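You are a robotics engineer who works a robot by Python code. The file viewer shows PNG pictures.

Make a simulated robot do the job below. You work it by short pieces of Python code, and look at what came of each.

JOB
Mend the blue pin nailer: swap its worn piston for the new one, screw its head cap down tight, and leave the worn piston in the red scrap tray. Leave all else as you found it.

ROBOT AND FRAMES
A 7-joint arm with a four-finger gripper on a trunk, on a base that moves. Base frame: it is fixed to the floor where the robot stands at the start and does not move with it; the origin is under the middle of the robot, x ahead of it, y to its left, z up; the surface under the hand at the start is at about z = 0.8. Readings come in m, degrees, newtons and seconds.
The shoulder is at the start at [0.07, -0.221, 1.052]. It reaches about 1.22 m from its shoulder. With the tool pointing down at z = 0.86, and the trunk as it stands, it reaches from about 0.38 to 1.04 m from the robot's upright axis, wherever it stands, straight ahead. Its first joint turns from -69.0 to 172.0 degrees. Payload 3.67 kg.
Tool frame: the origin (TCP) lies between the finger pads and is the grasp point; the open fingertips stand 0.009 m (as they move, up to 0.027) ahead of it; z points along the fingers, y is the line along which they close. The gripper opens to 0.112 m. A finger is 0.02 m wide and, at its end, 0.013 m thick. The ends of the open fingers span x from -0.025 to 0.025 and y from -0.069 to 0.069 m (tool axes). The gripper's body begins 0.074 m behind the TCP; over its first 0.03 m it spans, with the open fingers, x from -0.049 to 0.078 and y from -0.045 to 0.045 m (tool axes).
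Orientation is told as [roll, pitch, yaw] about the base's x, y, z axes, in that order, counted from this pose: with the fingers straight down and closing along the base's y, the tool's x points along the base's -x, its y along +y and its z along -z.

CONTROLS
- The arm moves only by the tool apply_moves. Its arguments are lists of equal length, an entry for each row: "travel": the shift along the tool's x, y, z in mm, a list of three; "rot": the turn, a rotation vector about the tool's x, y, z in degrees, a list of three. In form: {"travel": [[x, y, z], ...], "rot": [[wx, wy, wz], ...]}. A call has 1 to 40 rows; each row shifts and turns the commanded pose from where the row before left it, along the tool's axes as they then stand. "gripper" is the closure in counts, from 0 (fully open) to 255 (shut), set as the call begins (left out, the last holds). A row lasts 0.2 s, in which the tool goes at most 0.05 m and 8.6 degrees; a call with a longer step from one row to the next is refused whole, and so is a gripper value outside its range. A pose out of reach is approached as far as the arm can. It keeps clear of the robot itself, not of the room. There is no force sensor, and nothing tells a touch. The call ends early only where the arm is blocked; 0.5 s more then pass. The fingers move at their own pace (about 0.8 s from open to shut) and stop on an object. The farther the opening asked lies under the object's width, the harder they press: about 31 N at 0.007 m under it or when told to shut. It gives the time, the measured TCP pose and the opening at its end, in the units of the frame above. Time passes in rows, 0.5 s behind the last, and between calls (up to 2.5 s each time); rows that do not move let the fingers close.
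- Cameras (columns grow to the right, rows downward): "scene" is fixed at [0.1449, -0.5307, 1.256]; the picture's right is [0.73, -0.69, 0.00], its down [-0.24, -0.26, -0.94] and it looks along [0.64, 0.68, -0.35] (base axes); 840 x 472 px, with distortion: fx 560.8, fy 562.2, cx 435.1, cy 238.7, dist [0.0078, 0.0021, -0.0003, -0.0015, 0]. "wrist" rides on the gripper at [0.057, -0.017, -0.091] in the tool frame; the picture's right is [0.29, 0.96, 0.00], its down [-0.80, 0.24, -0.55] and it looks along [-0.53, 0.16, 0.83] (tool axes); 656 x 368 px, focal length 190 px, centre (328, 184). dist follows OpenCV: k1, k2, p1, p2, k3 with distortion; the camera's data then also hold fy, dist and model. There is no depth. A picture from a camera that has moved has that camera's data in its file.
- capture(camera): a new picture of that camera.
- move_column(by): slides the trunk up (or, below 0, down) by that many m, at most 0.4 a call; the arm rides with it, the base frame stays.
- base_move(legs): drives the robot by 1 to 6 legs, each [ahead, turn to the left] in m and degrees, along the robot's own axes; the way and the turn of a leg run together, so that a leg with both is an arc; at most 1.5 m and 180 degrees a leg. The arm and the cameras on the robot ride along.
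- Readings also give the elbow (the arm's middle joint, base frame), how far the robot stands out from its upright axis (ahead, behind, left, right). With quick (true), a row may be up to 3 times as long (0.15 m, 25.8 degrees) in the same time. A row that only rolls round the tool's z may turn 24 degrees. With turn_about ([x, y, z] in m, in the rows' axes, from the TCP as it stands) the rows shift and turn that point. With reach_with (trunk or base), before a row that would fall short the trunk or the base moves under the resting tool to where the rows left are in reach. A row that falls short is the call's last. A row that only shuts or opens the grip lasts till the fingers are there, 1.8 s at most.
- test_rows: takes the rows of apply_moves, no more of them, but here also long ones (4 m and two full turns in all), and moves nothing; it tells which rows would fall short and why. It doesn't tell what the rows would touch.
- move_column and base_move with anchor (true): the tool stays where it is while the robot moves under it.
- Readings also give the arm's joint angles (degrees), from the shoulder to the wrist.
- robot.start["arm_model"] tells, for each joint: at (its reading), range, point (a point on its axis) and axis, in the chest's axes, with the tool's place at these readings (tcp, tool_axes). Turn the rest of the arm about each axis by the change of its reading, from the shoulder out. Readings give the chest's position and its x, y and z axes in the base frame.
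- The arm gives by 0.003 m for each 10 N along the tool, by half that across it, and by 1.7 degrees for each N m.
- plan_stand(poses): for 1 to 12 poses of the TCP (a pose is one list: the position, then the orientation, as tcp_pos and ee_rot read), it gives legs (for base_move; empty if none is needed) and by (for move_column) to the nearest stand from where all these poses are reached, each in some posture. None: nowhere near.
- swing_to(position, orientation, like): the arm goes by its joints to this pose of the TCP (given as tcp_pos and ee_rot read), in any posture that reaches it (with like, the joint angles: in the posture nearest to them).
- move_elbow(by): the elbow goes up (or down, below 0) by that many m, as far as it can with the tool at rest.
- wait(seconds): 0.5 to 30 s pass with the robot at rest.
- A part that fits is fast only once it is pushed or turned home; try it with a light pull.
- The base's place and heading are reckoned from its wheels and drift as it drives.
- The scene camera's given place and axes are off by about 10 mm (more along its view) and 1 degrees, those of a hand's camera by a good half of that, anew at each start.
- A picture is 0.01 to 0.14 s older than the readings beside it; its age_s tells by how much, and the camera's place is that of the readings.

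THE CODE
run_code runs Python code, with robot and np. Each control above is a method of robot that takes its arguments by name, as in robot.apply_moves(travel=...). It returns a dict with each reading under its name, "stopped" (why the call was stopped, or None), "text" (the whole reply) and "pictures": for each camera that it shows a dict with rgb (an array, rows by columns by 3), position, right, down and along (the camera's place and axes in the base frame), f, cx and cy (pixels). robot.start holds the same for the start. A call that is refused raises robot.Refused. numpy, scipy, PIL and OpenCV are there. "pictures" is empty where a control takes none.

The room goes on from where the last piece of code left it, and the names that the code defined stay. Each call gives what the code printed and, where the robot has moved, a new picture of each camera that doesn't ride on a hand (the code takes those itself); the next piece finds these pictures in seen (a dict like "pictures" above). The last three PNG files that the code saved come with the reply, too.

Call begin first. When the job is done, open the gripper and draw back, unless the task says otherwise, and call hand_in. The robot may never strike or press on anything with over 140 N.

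Request:
begin()

```text
The code runs in /workdir/runs/start0.
t: 0.0
tcp_pos: [0.6369, -0.1019, 1.1573]
ee_rot: [0.0, -0.1, 0.0]
gripper_width: 0.1119
joint angles: [169.1, 0.3, 14.0, 105.3, -3.3, -64.1, 15.1]
elbow: [0.2063, -0.2169, 1.5558]
trunk travel left (down, up): [-0.5, 0.34]
robot x, y, heading: [0.0008, -0.0002, -0.1]
stands out: [0.696, 0.28, 0.3, 0.3]
chest position: [0.0007, -0.0008, 1.0526]
chest axes: [[1.0, 0.0, -0.0001], [0.0, 1.0, 0.0002], [0.0001, -0.0002, 1.0]]
at 0 s; pictures: scene
```

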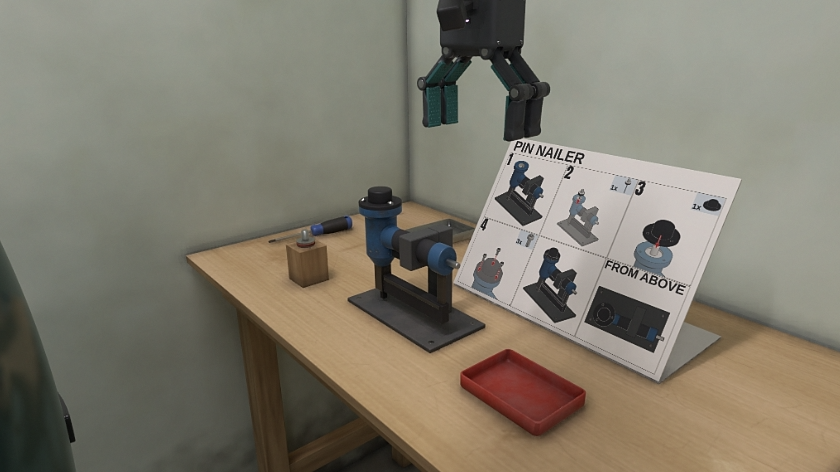

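```python
from PIL import Image
import cv2
print(robot.start.keys())
print(robot.start["arm_model"])
r=robot.capture(camera="wrist")
print(r['text'])
p=r['pictures']['wrist']
print({k:v for k,v in p.items() if k!='rgb'})
Image.fromarray(p['rgb']).resize((1312,736),Image.LANCZOS).save('w.png')
s=robot.capture(camera="scene")['pictures']['scene']
print({k:v for k,v in s.items() if k!='rgb'})
Image.fromarray(s['rgb']).crop((450,125,750,390)).resize((1200,1060),Image.LANCZOS).save('s1.png')
Image.fromarray(s['rgb']).crop((250,170,500,360)).resize((1250,950),Image.LANCZOS).save('s2.png')
```

```text
dict_keys(['stopped', 'text', 't', 'tcp_pos', 'ee_rot', 'gripper_width', 'joint angles', 'elbow', 'trunk travel left (down, up)', 'robot x, y, heading', 'stands out', 'chest position', 'chest axes', 'pictures', 'arm_model'])
{'at': [169.05, 0.32, 13.98, 105.34, -3.27, -64.14, 15.1], 'range': [[-66.0, 170.0], [-23.0, 147.0], [-147.0, 147.0], [2.0, 144.0], [-164.0, 164.0], [-115.0, 115.0], [-172.0, 172.0]], 'point': [[0.0699, -0.1359, 0.0001], [0.0699, -0.2212, 0.0001], [0.0995, -0.2221, 0.1533], [0.2034, -0.2152, 0.504], [0.3528, -0.1771, 0.4699], [0.6364, -0.1006, 0.3275], [0.6364, -0.1006, 0.2725]], 'axis': [[0.0, -1.0, 0.0002], [0.9818, 0.0, -0.1898], [0.1898, -0.0054, 0.9818], [-0.2362, 0.9704, 0.051], [0.8689, 0.2344, -0.436], [0.2606, -0.9655, 0.0003], [0.0002, -0.0002, -1.0]], 'slides': [False, False, False, False, False, False, False], 'tcp': [0.6364, -0.1006, 0.106], 'tool_axes': [[-1.0, 0.0, -0.0002], [0.0, 1.0, -0.0002], [0.0002, -0.0002, -1.0]]}
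taken
{'position': array([ 0.5805, -0.1176,  1.2501]), 'right': array([-2.882e-01,  9.576e-01, -7.000e-04]), 'down': array([0.7976, 0.2404, 0.5532]), 'along': array([ 0.5299,  0.1588, -0.8331]), 'f': 189.5, 'cx': 328.0, 'cy': 184.0, 'age_s': 0.106}
{'position': array([ 0.1449, -0.5307,  1.256 ]), 'right': array([ 0.7255, -0.6882,  0.    ]), 'down': array([-0.2424, -0.2555, -0.9359]), 'along': array([ 0.6441,  0.679 , -0.3522]), 'f': 560.8, 'cx': 435.1, 'cy': 238.7, 'fy': 562.2, 'dist': array([ 0.0078,  0.0021, -0.0003, -0.0015,  0.    ]), 'model': 'radial', 'age_s': 0.098}
at 0 s; pictures: w.png, s1.png, s2.png
```

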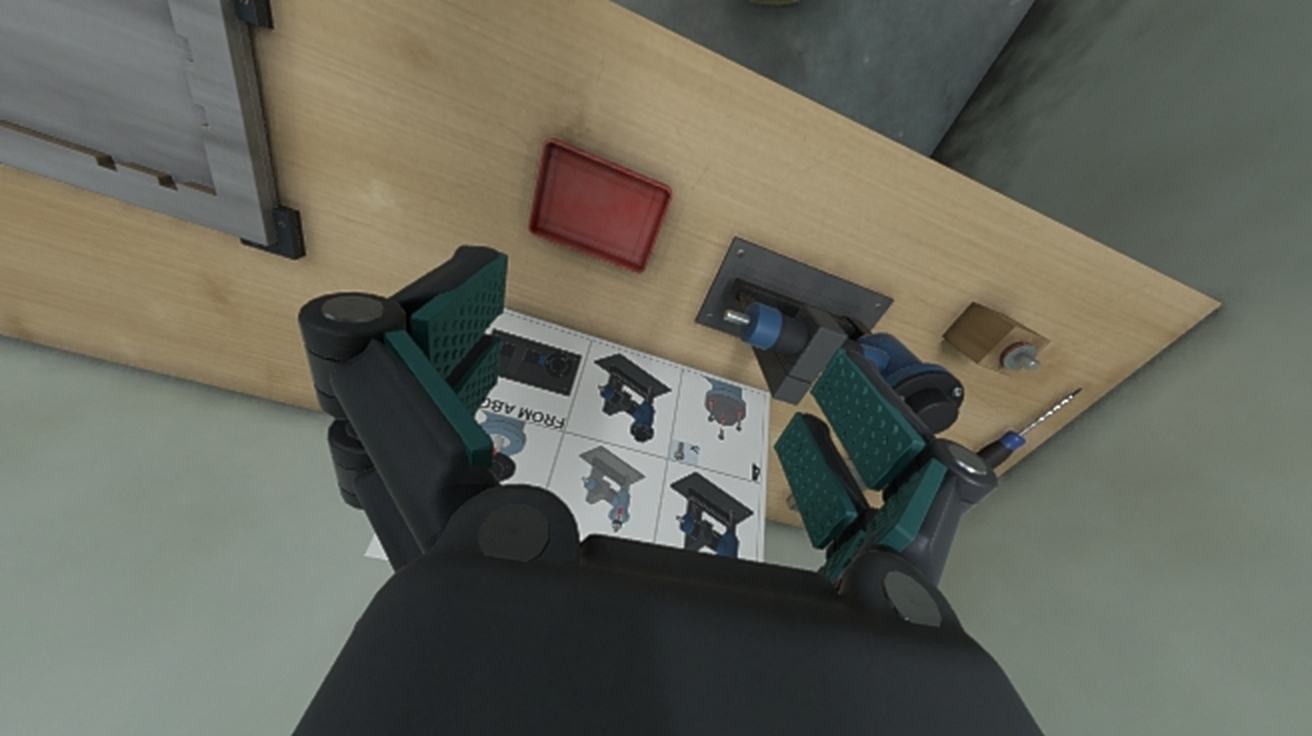

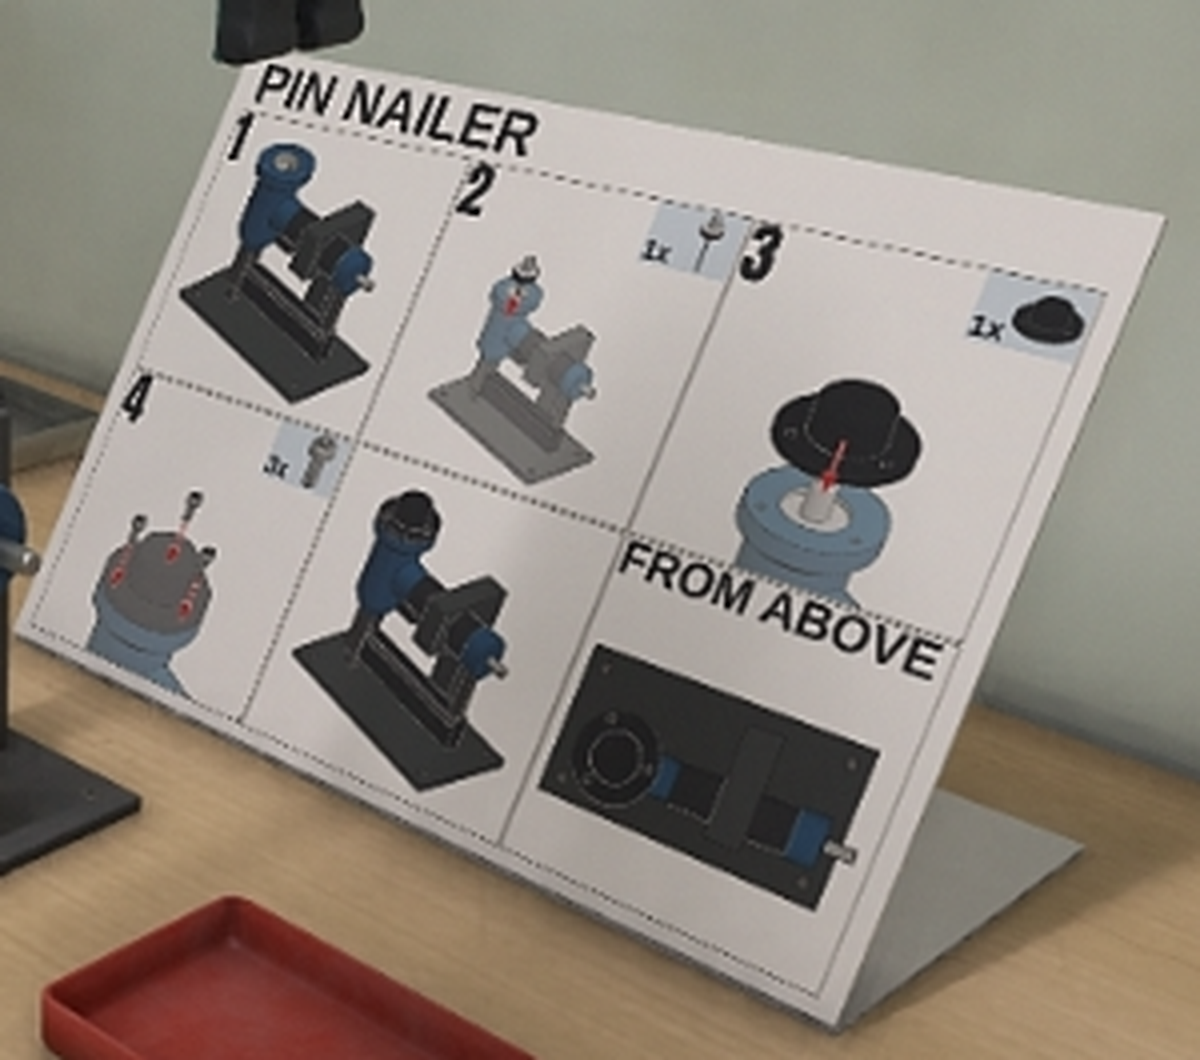

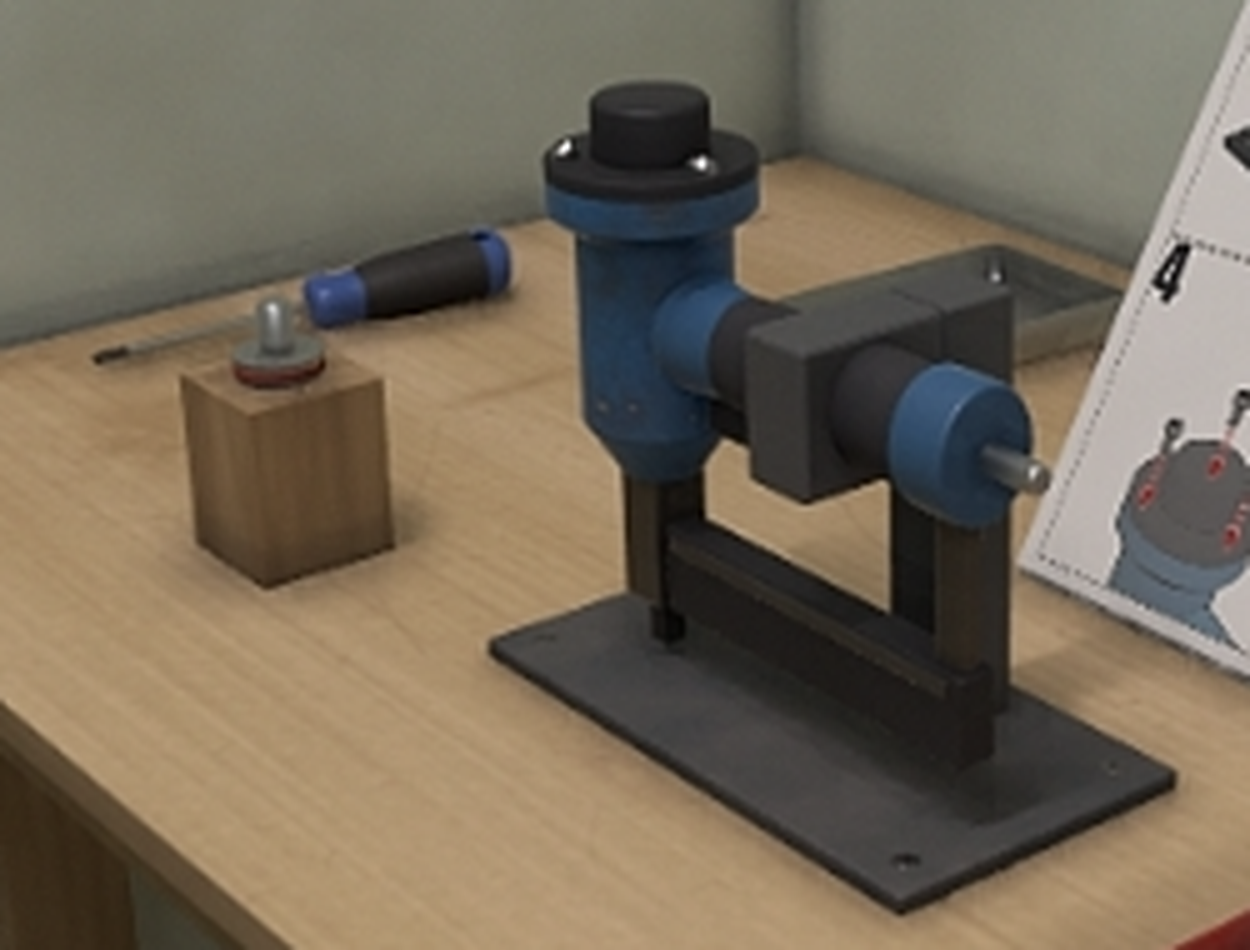

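```python
from scipy.spatial.transform import Rotation as Rot
np.set_printoptions(precision=4,suppress=True,linewidth=160)
R0=np.diag([-1.,1,-1])
def rpy2R(e): return Rot.from_euler('xyz',e,degrees=True).as_matrix()@R0
def R2rpy(R): return Rot.from_matrix(R@R0).as_euler('xyz',degrees=True)
def ray(c,u,v):
    if 'dist' in c and c.get('dist') is not None:
        K=np.array([[c['f'],0,c['cx']],[0,c.get('fy',c['f']),c['cy']],[0,0,1]])
        x,y=cv2.undistortPoints(np.array([[[u,v]]],float),K,np.array(c['dist'],float))[0,0]
    else:
        x=(u-c['cx'])/c['f'];y=(v-c['cy'])/c['f']
    d=x*np.array(c['right'])+y*np.array(c['down'])+np.array(c['along'])
    return np.array(c['position'],float),d/np.linalg.norm(d)
def onz(c,u,v,z):
    o,d=ray(c,u,v); return o+d*(z-o[2])/d[2]
def proj(c,P):
    q=np.atleast_2d(P)-c['position']
    X=np.stack([q@c['right'],q@c['down'],q@c['along']],1)
    if 'dist' in c:
        K=np.array([[c['f'],0,c['cx']],[0,c.get('fy',c['f']),c['cy']],[0,0,1]])
        return cv2.projectPoints(X,np.zeros(3),np.zeros(3),K,np.array(c['dist'],float))[0][:,0].squeeze()
    return np.stack([X[:,0]/X[:,2]*c['f']+c['cx'],X[:,1]/X[:,2]*c['f']+c['cy']],1).squeeze()
def tri(obs):
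    A=np.zeros((3,3));b=np.zeros(3);rs=[]
    for c,u,v in obs:
        o,d=ray(c,u,v);M=np.eye(3)-np.outer(d,d);A+=M;b+=M@o;rs.append((o,M))
    P=np.linalg.solve(A,b)
    return P,[round(float(np.linalg.norm(M@(P-o)))*1000,1) for o,M in rs]
S0=s;W0=p
print('tray corner',tri([(s,537,435),(p,553/2,140/2)]))
print('plate corner near',tri([(s,430.5,350),(p,735/2,237/2)]))
print('plate corner left',tri([(s,348,299.5),(p,893/2,298/2)]))
print('plate corner right',tri([(s,485,325),(p,696/2,320/2)]))
print('table corner',tri([(s,186,256),(p,1221/2,304/2)]))
print('piston top',tri([(s,304.5,230),(p,1033/2,362/2)]))
print('driver tip',tri([(s,269,242),(p,1080/2,391/2)]))
print('cap top',tri([(s,380,189.5),(p,935/2,405/2)]))
print('air plug',tri([(s,457,265),(p,727/2,316/2)]))
for n,(u,v) in dict(tip=(269,242),hend=(351,222),gray=(449,226),cardL=(455,284),cardR=(660,381)).items(): print(n,onz(s,u,v,0.8))
print(robot.start['text'])
```

```text
tray corner (array([ 0.628 , -0.2118,  0.7861]), [5.0, 5.0])
plate corner near (array([0.6617, 0.0121, 0.7904]), [8.5, 8.5])
plate corner left (array([0.6756, 0.2485, 0.7824]), [10.3, 10.3])
plate corner right (array([0.7756, 0.003 , 0.7951]), [7.4, 7.4])
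table corner (array([0.557 , 0.7235, 0.7563]), [10.6, 10.6])
piston top (array([0.677 , 0.3864, 0.8788]), [12.0, 12.0])
driver tip (array([0.7322, 0.6578, 0.7632]), [11.8, 11.8])
cap top (array([0.7024, 0.1764, 1.0012]), [9.8, 9.8])
air plug (array([ 0.7045, -0.0021,  0.9254]), [9.5, 9.5])
tip [0.6908 0.5923 0.8   ]
hend [0.9075 0.5793 0.8   ]
gray [1.0644 0.389  0.8   ]
cardL [0.8384 0.1454 0.8   ]
cardR [ 0.8214 -0.2688  0.8   ]
t: 0.0
tcp_pos: [0.6369, -0.1019, 1.1573]
ee_rot: [0.0, -0.1, 0.0]
gripper_width: 0.1119
joint angles: [169.1, 0.3, 14.0, 105.3, -3.3, -64.1, 15.1]
elbow: [0.2063, -0.2169, 1.5558]
trunk travel left (down, up): [-0.5, 0.34]
robot x, y, heading: [0.0008, -0.0002, -0.1]
stands out: [0.696, 0.28, 0.3, 0.3]
chest position: [0.0007, -0.0008, 1.0526]
chest axes: [[1.0, 0.0, -0.0001], [0.0, 1.0, 0.0002], [0.0001, -0.0002, 1.0]]
at 0 s; pictures: none, as the robot has not moved
```

```python
import pickle,os
ST={'r':robot.start}
def upd(r):
    if 'tcp_pos' in r: ST['r']=r
    if r.get('stopped'): print('STOPPED:',r['stopped'])
    return r
def cur():
    r=ST['r']; return np.array(r['tcp_pos'],float),rpy2R(r['ee_rot'])
def show(tag=''):
    r=ST['r']; print(tag,'t',r['t'],'pos',np.array(r['tcp_pos']),'rot',r['ee_rot'],'w',r['gripper_width'],'q',r['joint angles'])
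def rows_between(p0,Ra,p1,Rb,step=0.04,ang=7.5):
    rv=Rot.from_matrix(Ra.T@Rb).as_rotvec()
    n=max(1,int(np.ceil(max(np.linalg.norm(p1-p0)/step,np.degrees(np.linalg.norm(rv))/ang))))
    T=[];W=[]
    for i in range(n):
        Ri=Ra@Rot.from_rotvec(rv*i/n).as_matrix()
        T.append((Ri.T@(p1-p0)/n*1000).tolist());W.append(np.degrees(rv/n).tolist())
    return T,W
def send(T,W,**kw):
    r=None
    for i in range(0,len(T),40):
        r=upd(robot.apply_moves(travel=T[i:i+40],rot=W[i:i+40],**kw))
        if r.get('stopped'): break
    return r
def goto(p1,Rb=None,step=0.04,ang=7.5,**kw):
    p0,Ra=cur()
    if Rb is None: Rb=Ra
    Rb=np.array(Rb,float)
    if Rb.shape==(3,): Rb=rpy2R(Rb)
    T,W=rows_between(p0,Ra,np.array(p1,float),Rb,step,ang)
    return send(T,W,**kw)
PICS=[]
def snap(cam='wrist',name=None,scale=2):
    c=dict(robot.capture(camera=cam)['pictures'][cam])
    c['tcp'],c['R']=cur();c['cam']=cam;c['w']=ST['r']['gripper_width'];c['q']=ST['r']['joint angles']
    PICS.append(c);c['id']=len(PICS)-1
    if name:
        im=Image.fromarray(c['rgb']);im.resize((int(im.width*scale),int(im.height*scale)),Image.LANCZOS).save(name)
    return c
def crop(c,box,name,k=6,gamma=1.0):
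    a=c['rgb']
    if gamma!=1: a=(255*(a/255.)**gamma).astype(np.uint8)
    x0,y0,x1,y1=[int(round(b)) for b in box]
    im=Image.fromarray(a).crop((x0,y0,x1,y1)).resize(((x1-x0)*k,(y1-y0)*k),Image.BICUBIC)
    if name: im.save(name)
    return im
snap()
r=goto([0.70,0.10,1.20],[0,0,0]);print(r['text']);print(r['pictures'].keys())
a=snap(name='a.png')
r=goto([0.78,0.38,1.15],[0,0,0]);show()
b=snap(name='b.png')
```

```text
t: 1.7
tcp_pos: [0.6992, 0.1014, 1.201]
ee_rot: [-0.1, 0.0, 0.0]
gripper_width: 0.1119
joint angles: [158.5, -8.4, 27.7, 82.8, -3.1, -74.5, 29.6]
elbow: [0.2891, -0.1288, 1.5166]
joints allow a turn about the tool's z of: [30.0, -240.0]
trunk travel left (down, up): [-0.5, 0.34]
robot x, y, heading: [0.0008, -0.0002, -0.1]
stands out: [0.76, 0.28, 0.3, 0.3]
chest position: [0.0008, -0.0013, 1.0526]
chest axes: [[1.0, -0.0002, -0.0002], [0.0002, 1.0, 0.0008], [0.0002, -0.0008, 1.0]]
dict_keys([])
 t 6.3 pos [0.7801 0.3819 1.1481] rot [0.0, 0.0, 0.0] w 0.1119 q [117.8, -23.5, 78.6, 30.4, -57.7, -100.9, 54.5]
at 6 s; pictures: scene, a.png, b.png
```

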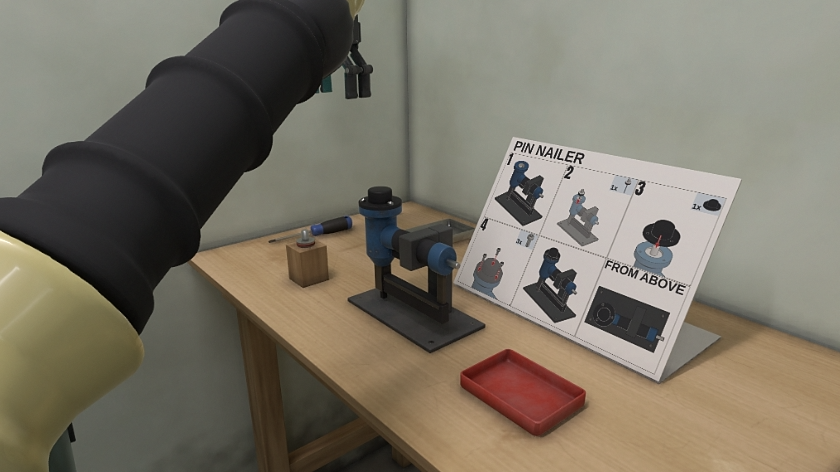

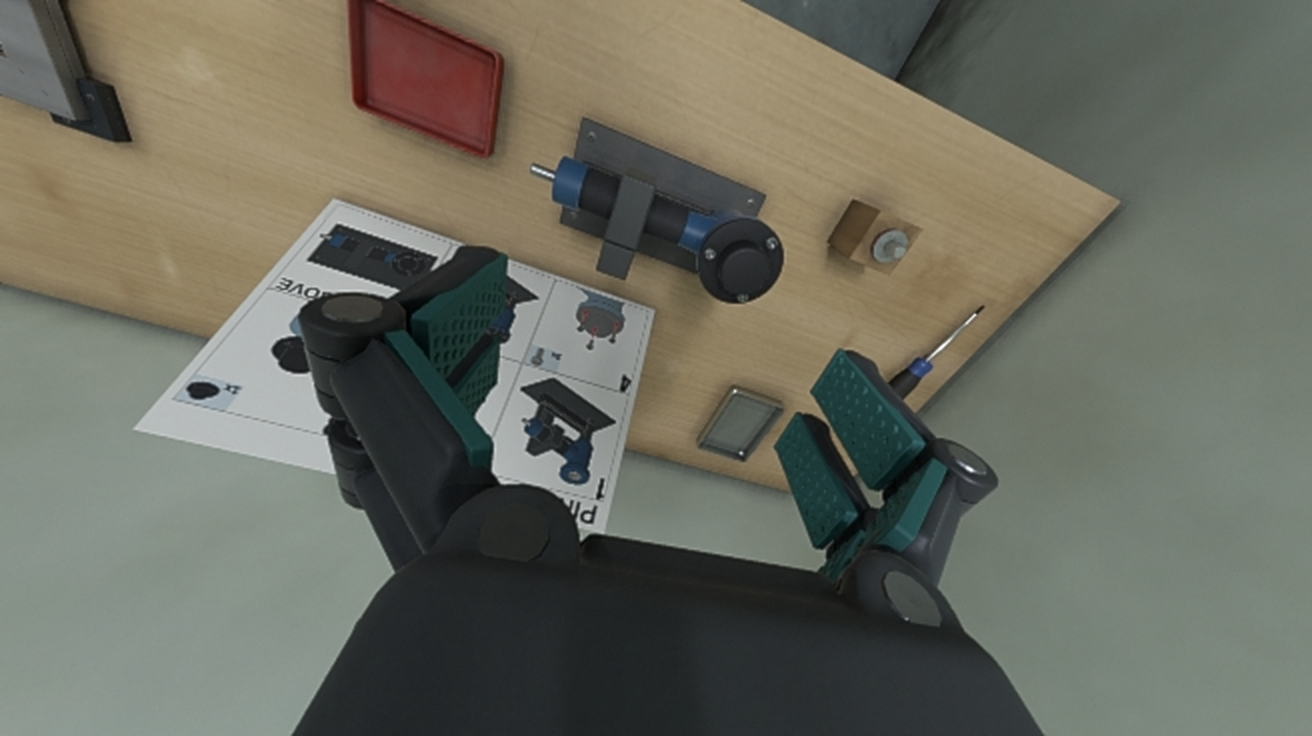

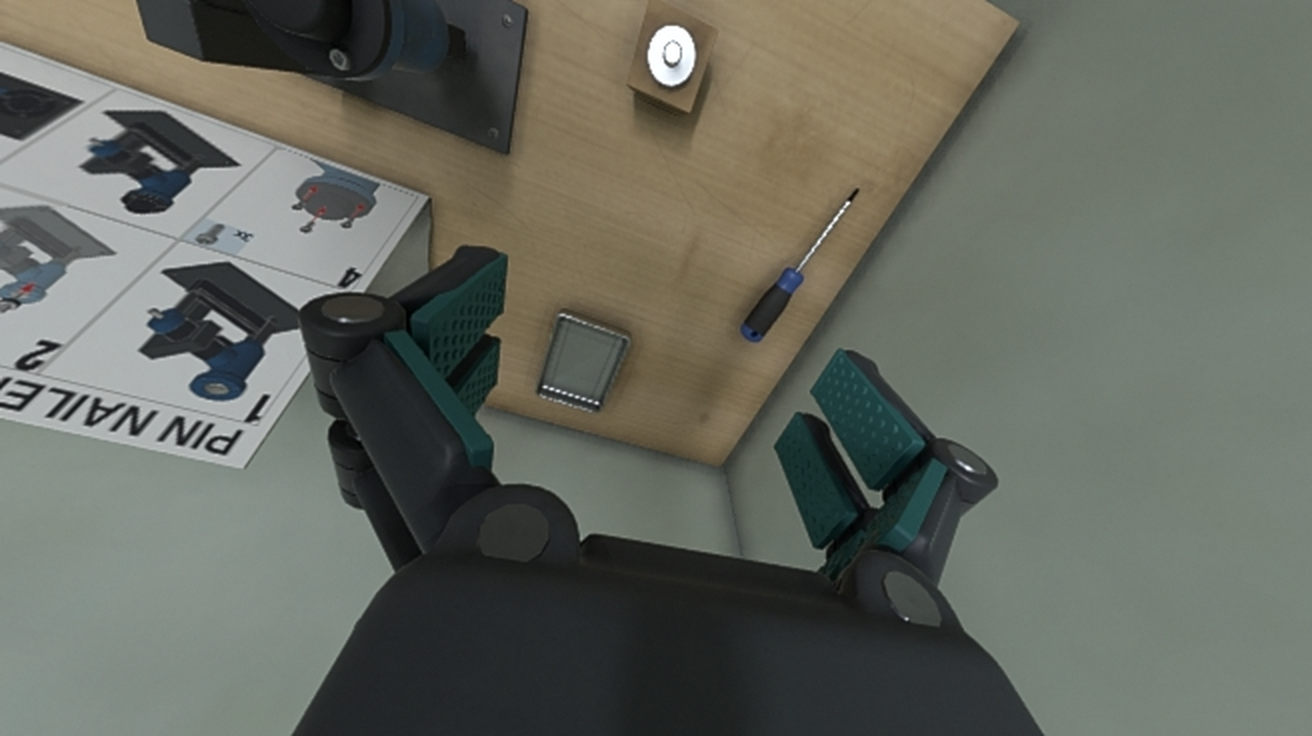

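```python
r=goto([0.70,0.18,1.16],[0,0,0]);show()
c1=snap(name='a.png')
r=goto([0.72,0.18,1.07],[0,0,0]);show()
c2=snap(name='b.png')
print(robot.plan_stand(poses=[[0.86,0.58,0.82,0,0,0],[0.70,0.18,1.2,0,0,0],[1.0,0.39,1.0,0,0,0],[0.68,-0.15,0.86,0,0,0],[0.68,0.37,0.9,0,0,0]])['text'])
```

```text
t 8.7 pos [0.7009 0.1775 1.1612] rot [0.0, -0.1, 0.0] w 0.1119 q [124.3, 8.1, 80.7, 79.4, -56.0, -92.7, 69.3]
 t 10.0 pos [0.7188 0.1792 1.0715] rot [0.0, -0.1, 0.0] w 0.1119 q [119.8, 8.3, 77.2, 82.7, -59.7, -86.6, 70.2]
legs: [[0.0, 53.1], [0.375, 0.0], [0.0, -53.1]]
by: 0.0
at 10 s; pictures: scene, a.png, b.png
```

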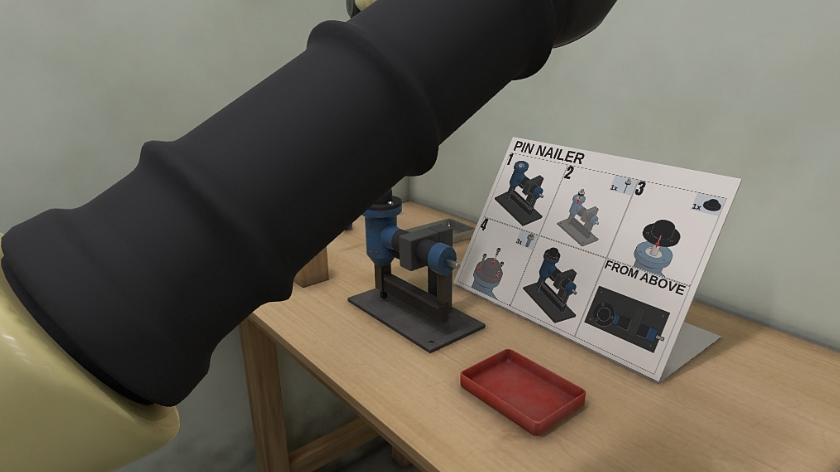

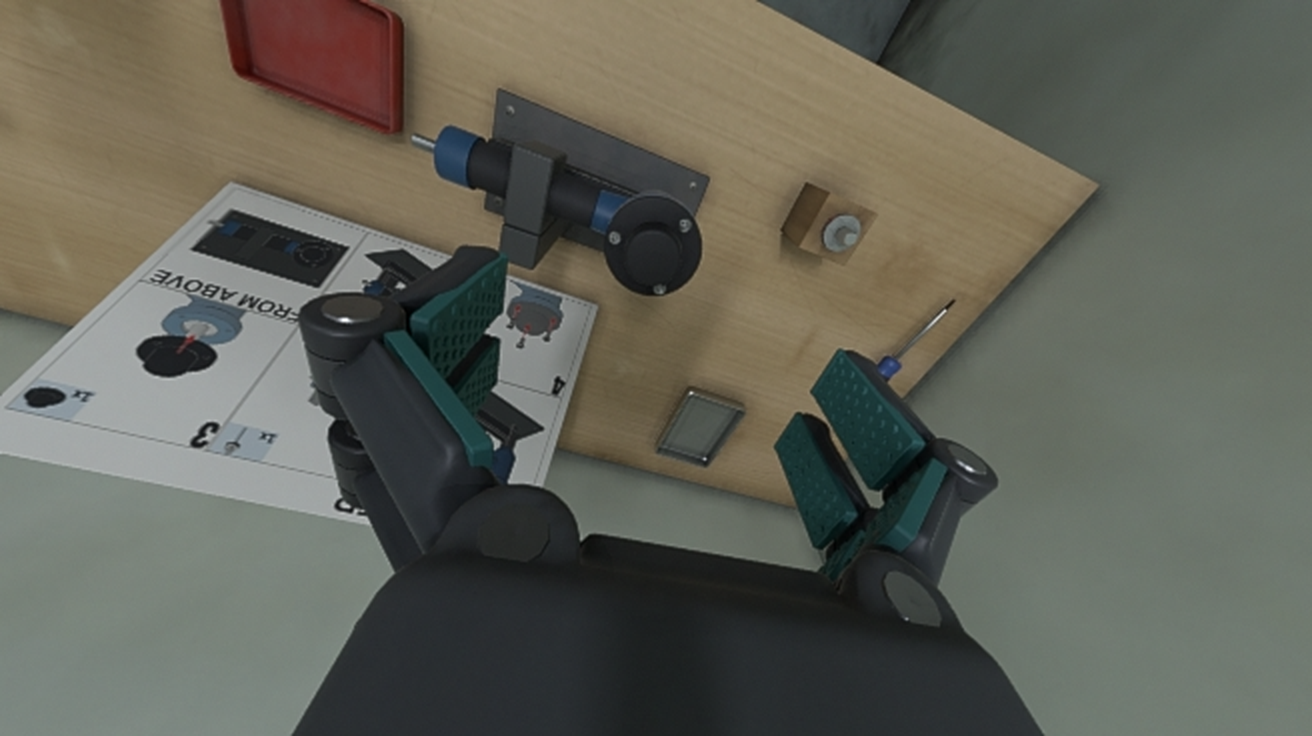

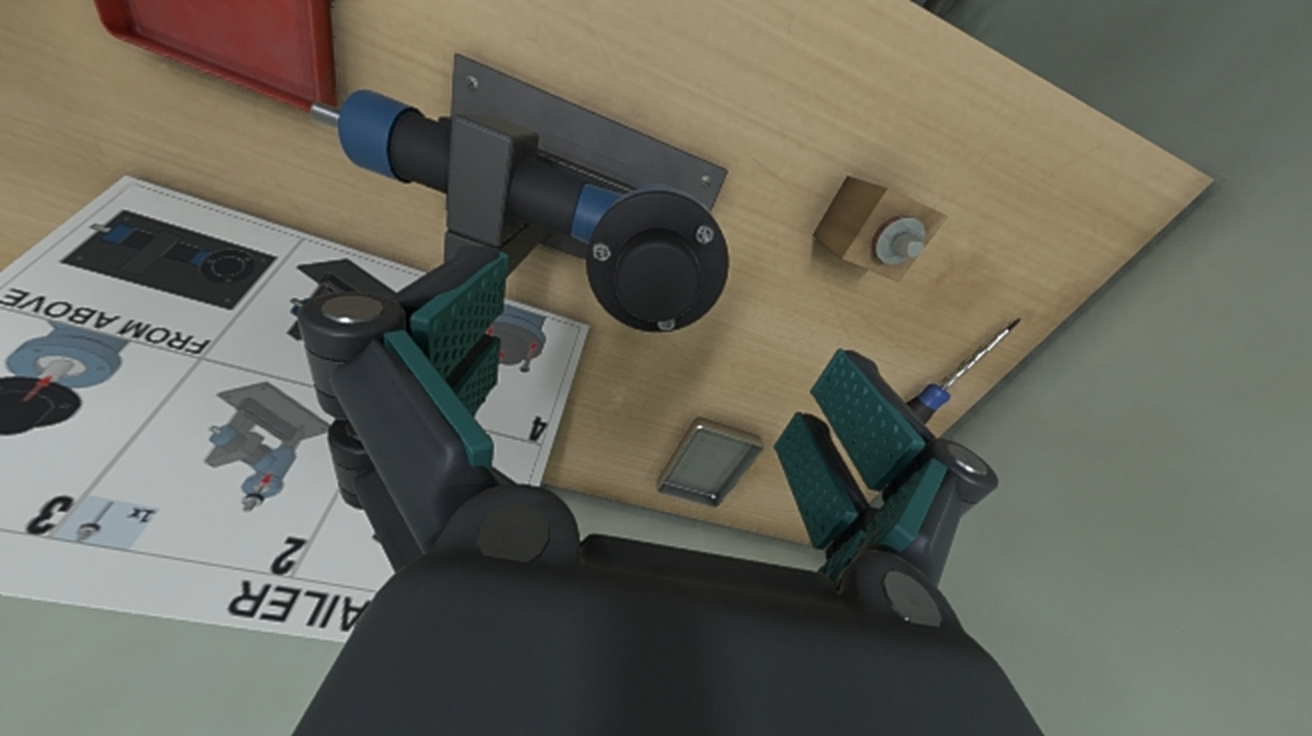

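```python
crop(c2,(285,85,375,175),'a.png',10,0.8)
r=goto([0.55,0.0,1.25],[0,0,0]);show()
r=goto([0.55,0.0,1.25],[0,-20,90]);show()
c3=snap(name='b.png')
r=goto([0.55,0.0,1.25],[0,-20,150]);show()
c4=snap(name='c.png')
```

```text
t 12.1 pos [0.551  0.0003 1.2478] rot [0.2, 0.4, 0.0] w 0.1119 q [134.9, 30.0, 85.0, 103.8, -47.7, -97.6, 75.1]
 t 15.2 pos [ 0.5509 -0.0005  1.2528] rot [-0.2, -20.2, 89.9] w 0.1119 q [117.0, 36.7, 106.9, 108.4, -54.1, -92.2, -7.6]
 t 18.2 pos [ 0.548  -0.0002  1.2496] rot [0.2, -20.0, 149.8] w 0.1119 q [117.5, 31.1, 102.1, 99.5, -40.9, -103.9, -67.7]
at 18 s; pictures: scene, a.png, b.png, c.png
```

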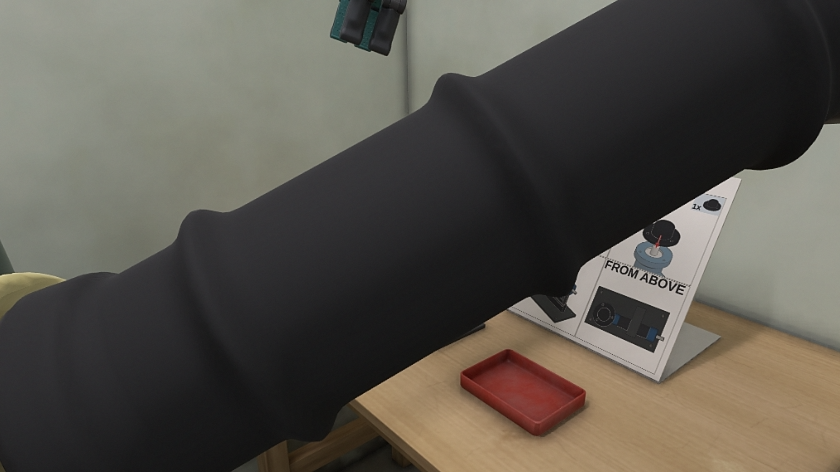

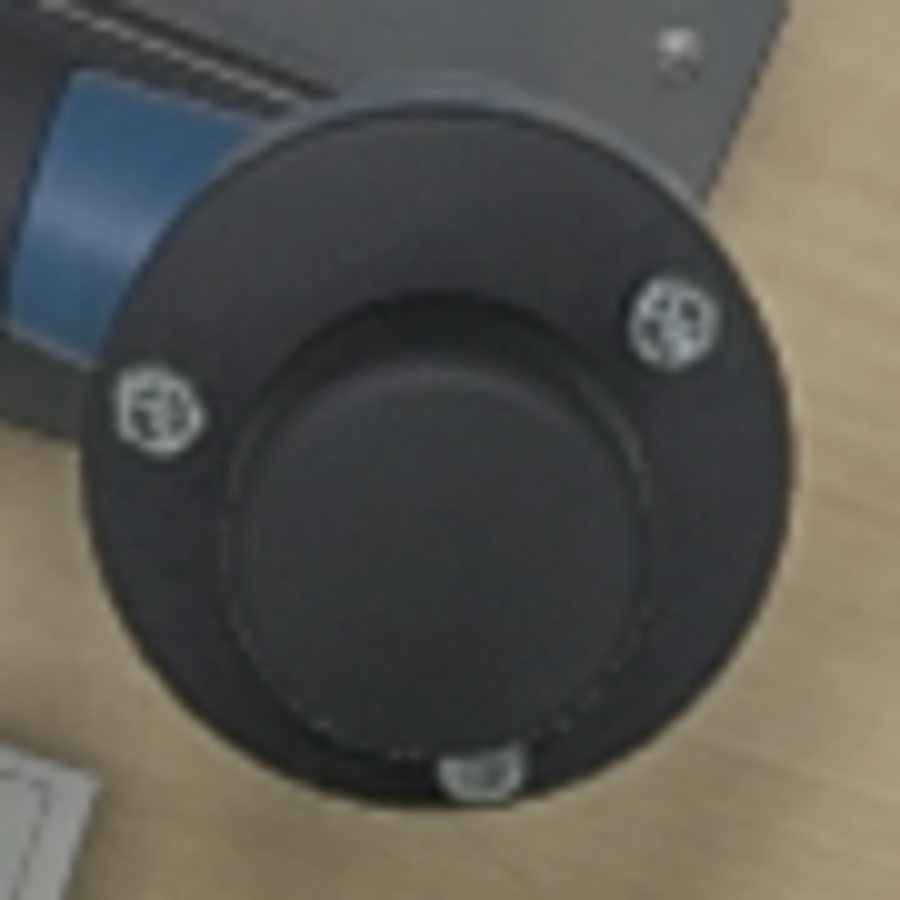

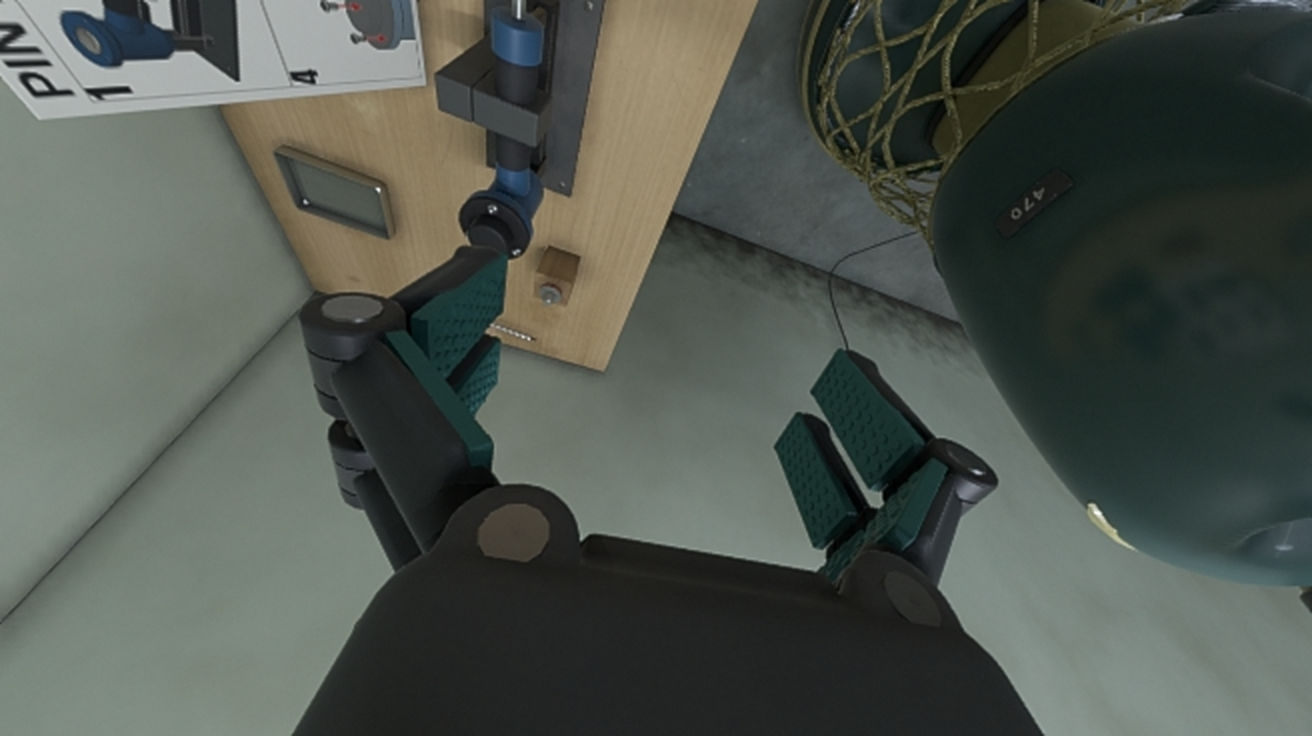

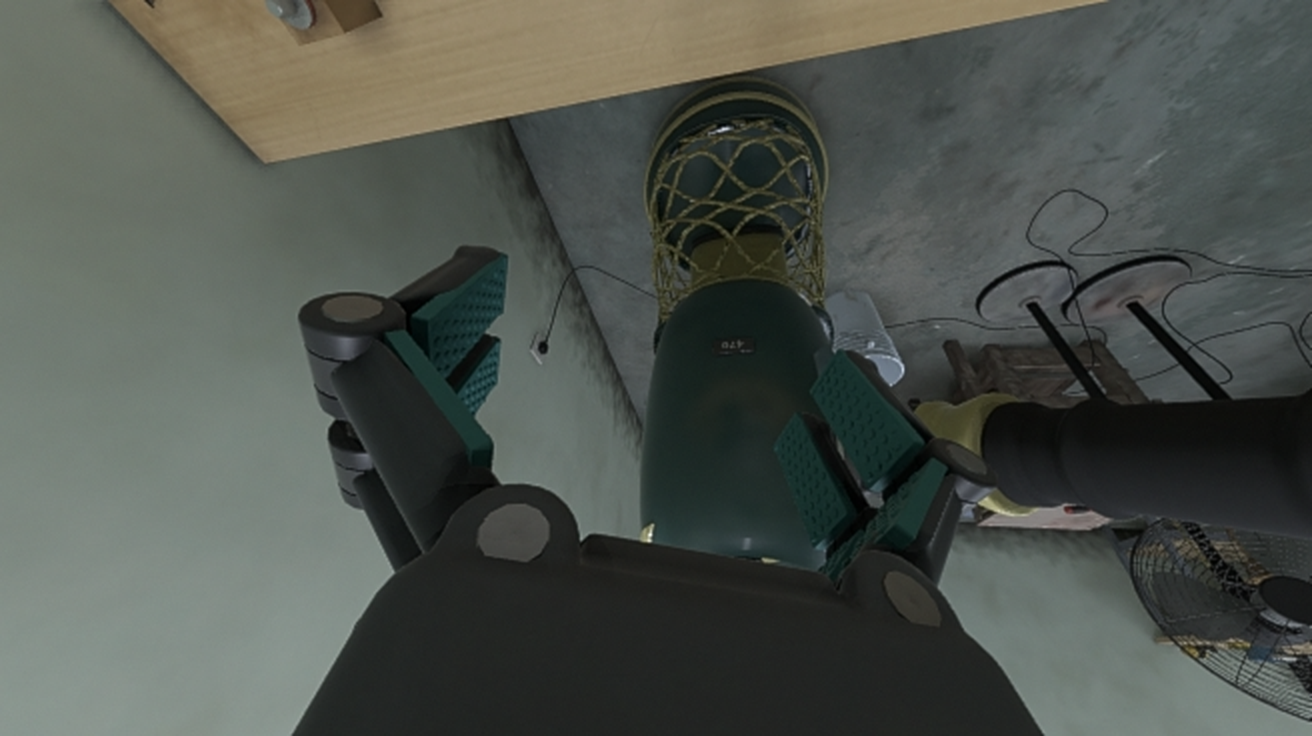

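```python
print(onz(c3,670/2,213/2,0),onz(c3,962/2,325/2,0),onz(c4,510/2,120/2,0),onz(c4,640/2,430/2,0))
r=goto([0.55,0.0,1.27],[0,0,60]);show()
r=upd(robot.move_elbow(by=0.15));print(r['elbow'])
r=upd(robot.base_move(legs=[[0,25]]));show();print(r['elbow'],r['robot x, y, heading'])
r=upd(robot.base_move(legs=[[0,61]],anchor=True));print(r['text'])
```

```text
[0.4357 0.6868 0.    ] [-0.97    0.7739  0.    ] [0.3017 0.6696 0.    ] [-1.7659  0.8331 -0.    ]
 t 21.3 pos [0.5482 0.0015 1.2683] rot [0.1, 0.0, 60.2] w 0.1119 q [140.9, 28.7, 79.2, 101.9, -43.8, -95.9, 11.2]
[0.1942, -0.3159, 1.5476]
 t 25.4 pos [0.4988 0.2307 1.2683] rot [-0.2, 0.3, 84.9] w 0.1119 q [169.1, 13.2, 41.0, 101.8, -17.7, -79.1, -17.0]
[0.3079, -0.2071, 1.5485] [0.004, 0.0005, 24.7]
t: 31.3
tcp_pos: [0.5006, 0.2285, 1.2692]
ee_rot: [-0.2, 0.2, 84.9]
gripper_width: 0.1119
joint angles: [170.2, 59.8, 52.0, 117.0, -43.4, -106.5, 26.5]
elbow: [0.6398, -0.2038, 1.3337]
trunk travel left (down, up): [-0.502, 0.338]
robot x, y, heading: [-0.0025, -0.0009, 60.6]
stands out: [0.509, 0.28, 0.3, 0.753]
chest position: [0.0012, -0.0012, 1.0538]
chest axes: [[0.4938, 0.8696, 0.0], [-0.8696, 0.4938, 0.0008], [0.0006, -0.0004, 1.0]]
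cut short: leg 1
at 31 s; pictures: scene
```

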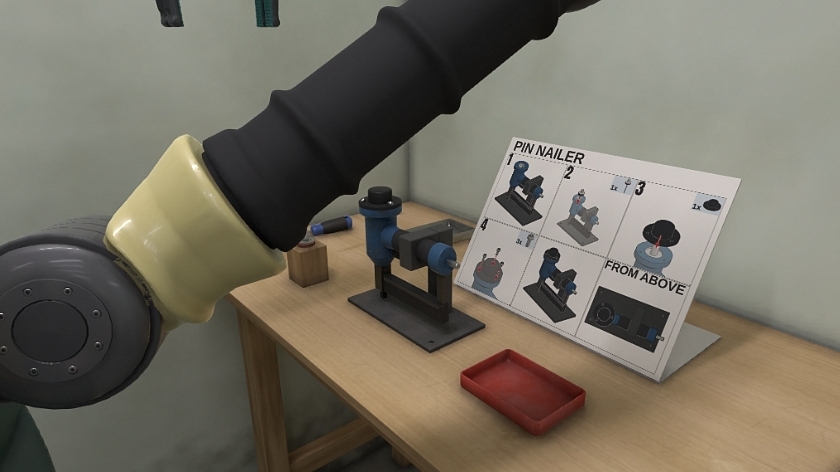

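```python
r=upd(robot.move_column(by=0.1));show()
r=goto([0.62,-0.02,1.33],[0,0,60]);show();print(r['elbow'])
if not r.get('stopped') and abs(r['tcp_pos'][1]+0.02)<0.03:
    r=upd(robot.base_move(legs=[[0,22],[0.26,0],[0,-62]]));print(r['text'])
```

```text
t 33.1 pos [0.5004 0.2286 1.3691] rot [-0.1, 0.2, 84.9] w 0.1119 q [170.2, 59.9, 52.0, 117.1, -43.4, -106.5, 26.6]
 t 34.6 pos [0.5327 0.1638 1.3589] rot [0.0, 0.1, 78.3] w 0.1119 q [170.3, 69.4, 56.7, 119.9, -45.6, -114.8, 34.4]
[0.669, -0.2394, 1.3577]
at 35 s; pictures: scene
```

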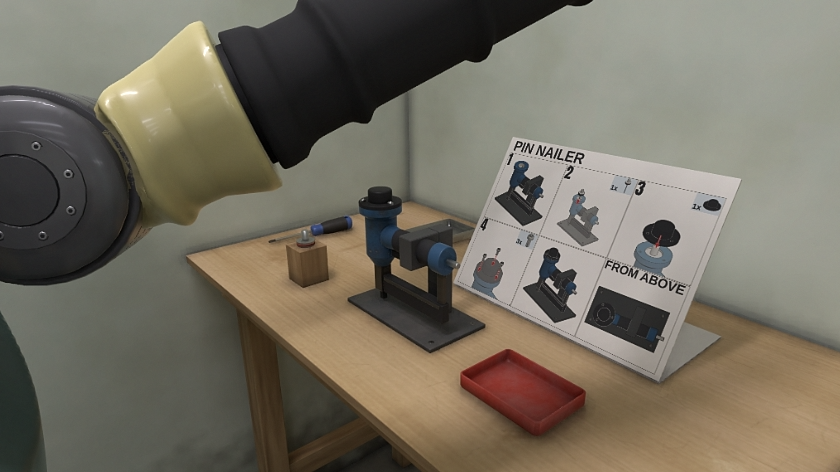

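```python
print(r['text'])
def upd(r):
    if 'tcp_pos' in r: ST['r']=r
    if r.get('stopped'): print('STOPPED:',r['stopped'])
    for l in r['text'].split('\n'):
        if any(k in l for k in ('short','block','refus','back')): print('  !!',l)
    return r
r=upd(robot.base_move(legs=[[0.30,0],[0,-60.6],[-0.11,0],[0,18]]));print(r['text'])
```

```text
t: 34.6
tcp_pos: [0.5327, 0.1638, 1.3589]
ee_rot: [0.0, 0.1, 78.3]
gripper_width: 0.1119
joint angles: [170.3, 69.4, 56.7, 119.9, -45.6, -114.8, 34.4]
elbow: [0.669, -0.2394, 1.3577]
out of reach, approached as far as the arm can: row 2 (row 2: joint 1, 6 at its end (1 is at the shoulder); short by 0.008 m and 1.0 degrees)
joints allow a turn about the tool's z of: [130.0, -200.0]
trunk travel left (down, up): [-0.602, 0.238]
robot x, y, heading: [-0.0025, -0.001, 60.6]
stands out: [0.471, 0.28, 0.3, 0.794]
chest position: [0.0034, -0.0016, 1.1536]
chest axes: [[0.4941, 0.8694, -0.0003], [-0.8694, 0.4941, 0.0038], [0.0034, -0.0016, 1.0]]
t: 41.7
tcp_pos: [0.5369, 0.0231, 1.3589]
ee_rot: [-0.2, 0.0, 35.9]
gripper_width: 0.1119
joint angles: [170.4, 69.5, 56.6, 119.9, -45.7, -114.8, 34.3]
elbow: [0.3676, -0.3634, 1.355]
trunk travel left (down, up): [-0.601, 0.239]
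robot x, y, heading: [0.0328, 0.2591, 17.8]
stands out: [0.47, 0.28, 0.3, 0.791]
chest position: [0.0348, 0.2583, 1.1526]
chest axes: [[0.9519, 0.3064, -0.0001], [-0.3064, 0.9519, 0.0008], [0.0003, -0.0007, 1.0]]
at 42 s; pictures: scene
```

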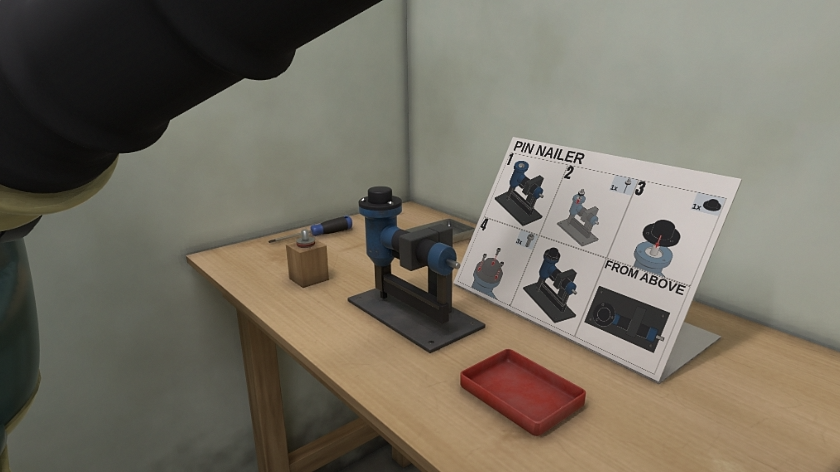

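```python
r=goto([0.70,0.18,1.20],[0,0,0]);show();print(r['elbow'])
CAL=[]
def view(pos,rpy):
    r=goto(pos,rpy); upd(robot.wait(seconds=0.5)); show(); c=snap(); CAL.append(c); return c
view([0.70,0.18,1.15],[0,0,0])
view([0.72,0.05,1.12],[0,0,-25])
view([0.70,0.30,1.12],[0,10,-50])
view([0.72,0.22,1.10],[0,15,30])
def sheet(cs,name,cols=2,k=1):
    ims=[c['rgb'] if isinstance(c,dict) else np.array(c) for c in cs]
    h=max(i.shape[0] for i in ims);w=max(i.shape[1] for i in ims)
    rows=(len(ims)+cols-1)//cols
    A=np.zeros((rows*h,cols*w,3),np.uint8)
    for i,im in enumerate(ims): A[(i//cols)*h:(i//cols)*h+im.shape[0],(i%cols)*w:(i%cols)*w+im.shape[1]]=im
    im=Image.fromarray(A)
    if k!=1: im=im.resize((int(im.width*k),int(im.height*k)),Image.LANCZOS)
    im.save(name)
sheet(CAL,'a.png')
```

```text
t 44.2 pos [0.7005 0.1785 1.2001] rot [0.0, 0.2, -0.2] w 0.1119 q [150.3, 51.5, 46.6, 114.1, -56.0, -85.6, 65.3]
[0.4709, -0.2451, 1.4399]
 t 45.5 pos [0.7017 0.1802 1.1491] rot [0.0, 0.1, -0.2] w 0.1119 q [147.7, 52.3, 44.9, 117.0, -59.4, -81.5, 66.8]
 t 47.9 pos [0.7184 0.048  1.1214] rot [-0.1, -0.1, -24.7] w 0.1119 q [155.8, 65.4, 34.5, 117.6, -66.8, -86.8, 81.6]
 t 50.3 pos [0.7007 0.3    1.1181] rot [0.1, 9.9, -49.8] w 0.1119 q [141.9, 40.6, 44.7, 112.2, -47.4, -68.1, 115.4]
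 t 53.4 pos [0.7223 0.2198 1.1   ] rot [0.2, 14.9, 29.9] w 0.1119 q [131.6, 46.7, 54.2, 108.1, -55.6, -91.0, 37.4]
at 53 s; pictures: scene, a.png
```

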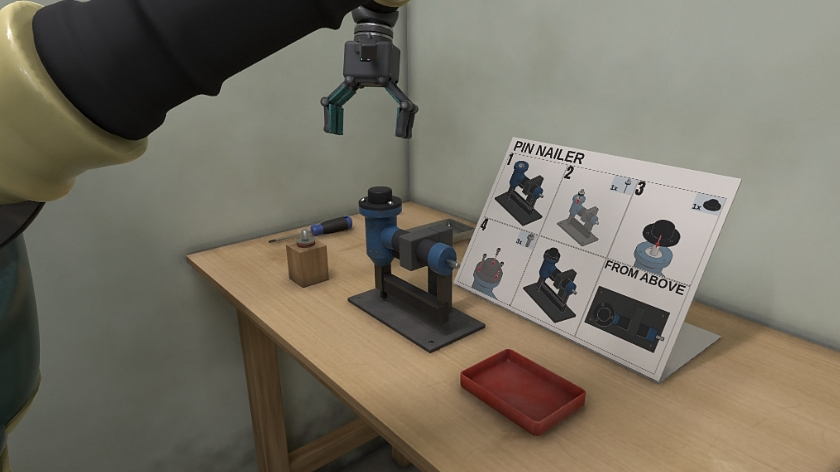

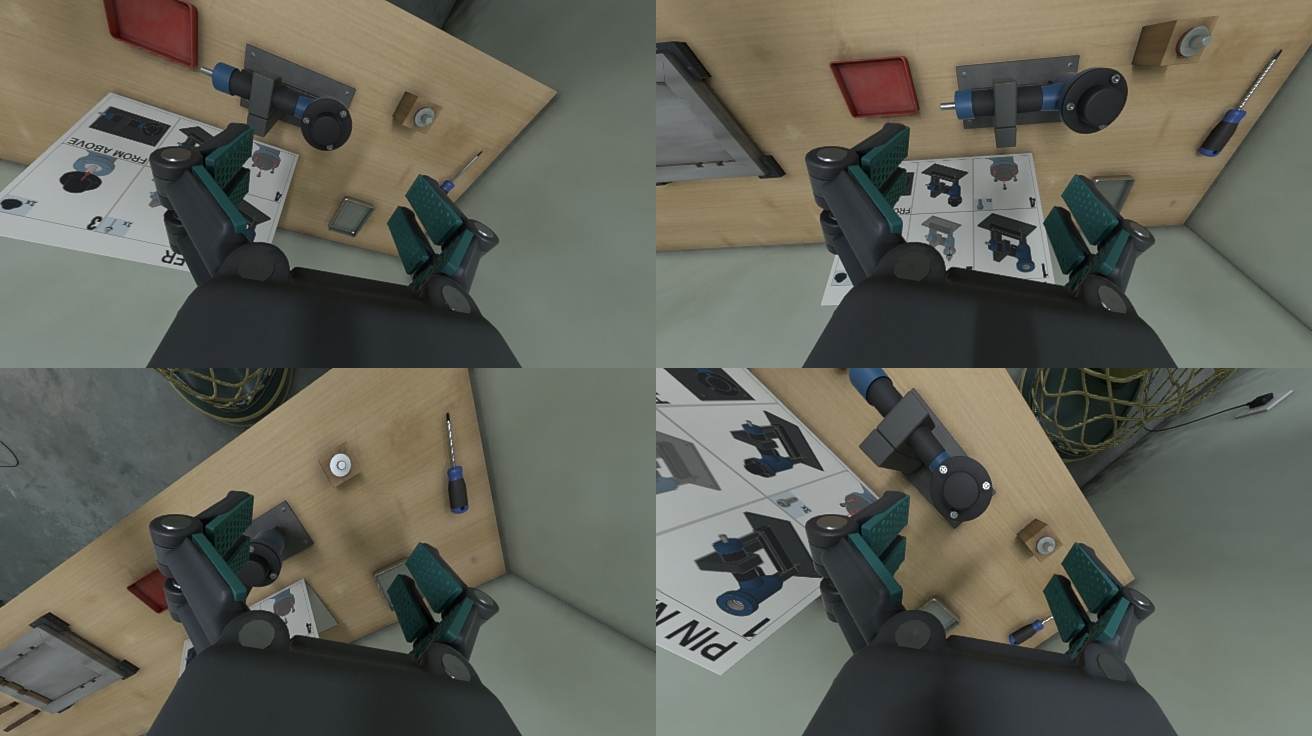

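```python
n0=len(CAL)
for yaw in (-90,-30,30,90,150,210):
    view([0.705,0.185,1.06],[0,0,yaw])
sheet(CAL[n0:],'a.png')
n1=len(CAL)
view([0.74,0.12,1.13],[0,20,160])
view([0.68,0.05,1.10],[15,10,90])
view([0.70,0.33,1.02],[0,15,0])
view([0.80,0.45,0.98],[0,15,10])
sheet(CAL[n1:],'b.png')
```

```text
t 58.4 pos [0.7051 0.1852 1.0598] rot [0.1, -0.1, -89.7] w 0.1119 q [149.0, 45.8, 31.4, 120.3, -60.3, -66.2, 155.3]
 t 61.0 pos [0.7047 0.1852 1.0598] rot [0.2, 0.0, -30.3] w 0.1119 q [143.6, 51.1, 39.7, 120.4, -64.8, -72.1, 99.0]
 t 63.6 pos [0.7037 0.1858 1.0595] rot [-0.1, 0.3, 30.0] w 0.1119 q [138.3, 54.3, 46.9, 120.2, -67.5, -77.0, 40.7]
 t 66.4 pos [0.7043 0.1853 1.0613] rot [-0.2, -0.1, 90.2] w 0.1119 q [133.7, 56.7, 53.1, 120.2, -69.9, -80.3, -18.1]
 t 68.9 pos [0.7072 0.1851 1.0597] rot [-0.1, 0.0, 150.0] w 0.1119 q [129.4, 58.3, 58.3, 120.1, -71.6, -83.0, -77.1]
 t 71.5 pos [0.7048 0.185  1.0592] rot [-0.4, -0.1, -149.9] w 0.1119 q [126.0, 59.4, 62.4, 120.3, -72.5, -84.9, -136.5]
 t 74.0 pos [0.739  0.1209 1.1311] rot [0.1, 20.2, 160.0] w 0.1119 q [136.1, 63.4, 59.7, 123.7, -87.7, -90.7, -87.4]
 t 77.0 pos [0.6805 0.0497 1.1006] rot [14.8, 10.0, 89.7] w 0.1119 q [137.7, 66.2, 52.0, 116.4, -62.7, -104.2, -25.8]
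 t 80.4 pos [0.6979 0.3307 1.0197] rot [0.0, 15.3, 0.3] w 0.1119 q [129.0, 35.2, 47.4, 107.9, -48.1, -71.5, 67.0]
 t 82.3 pos [0.8014 0.4486 0.9812] rot [-0.2, 14.9, 9.6] w 0.1119 q [117.5, 20.6, 51.3, 84.2, -46.7, -76.2, 52.8]
at 82 s; pictures: scene, a.png, b.png
```

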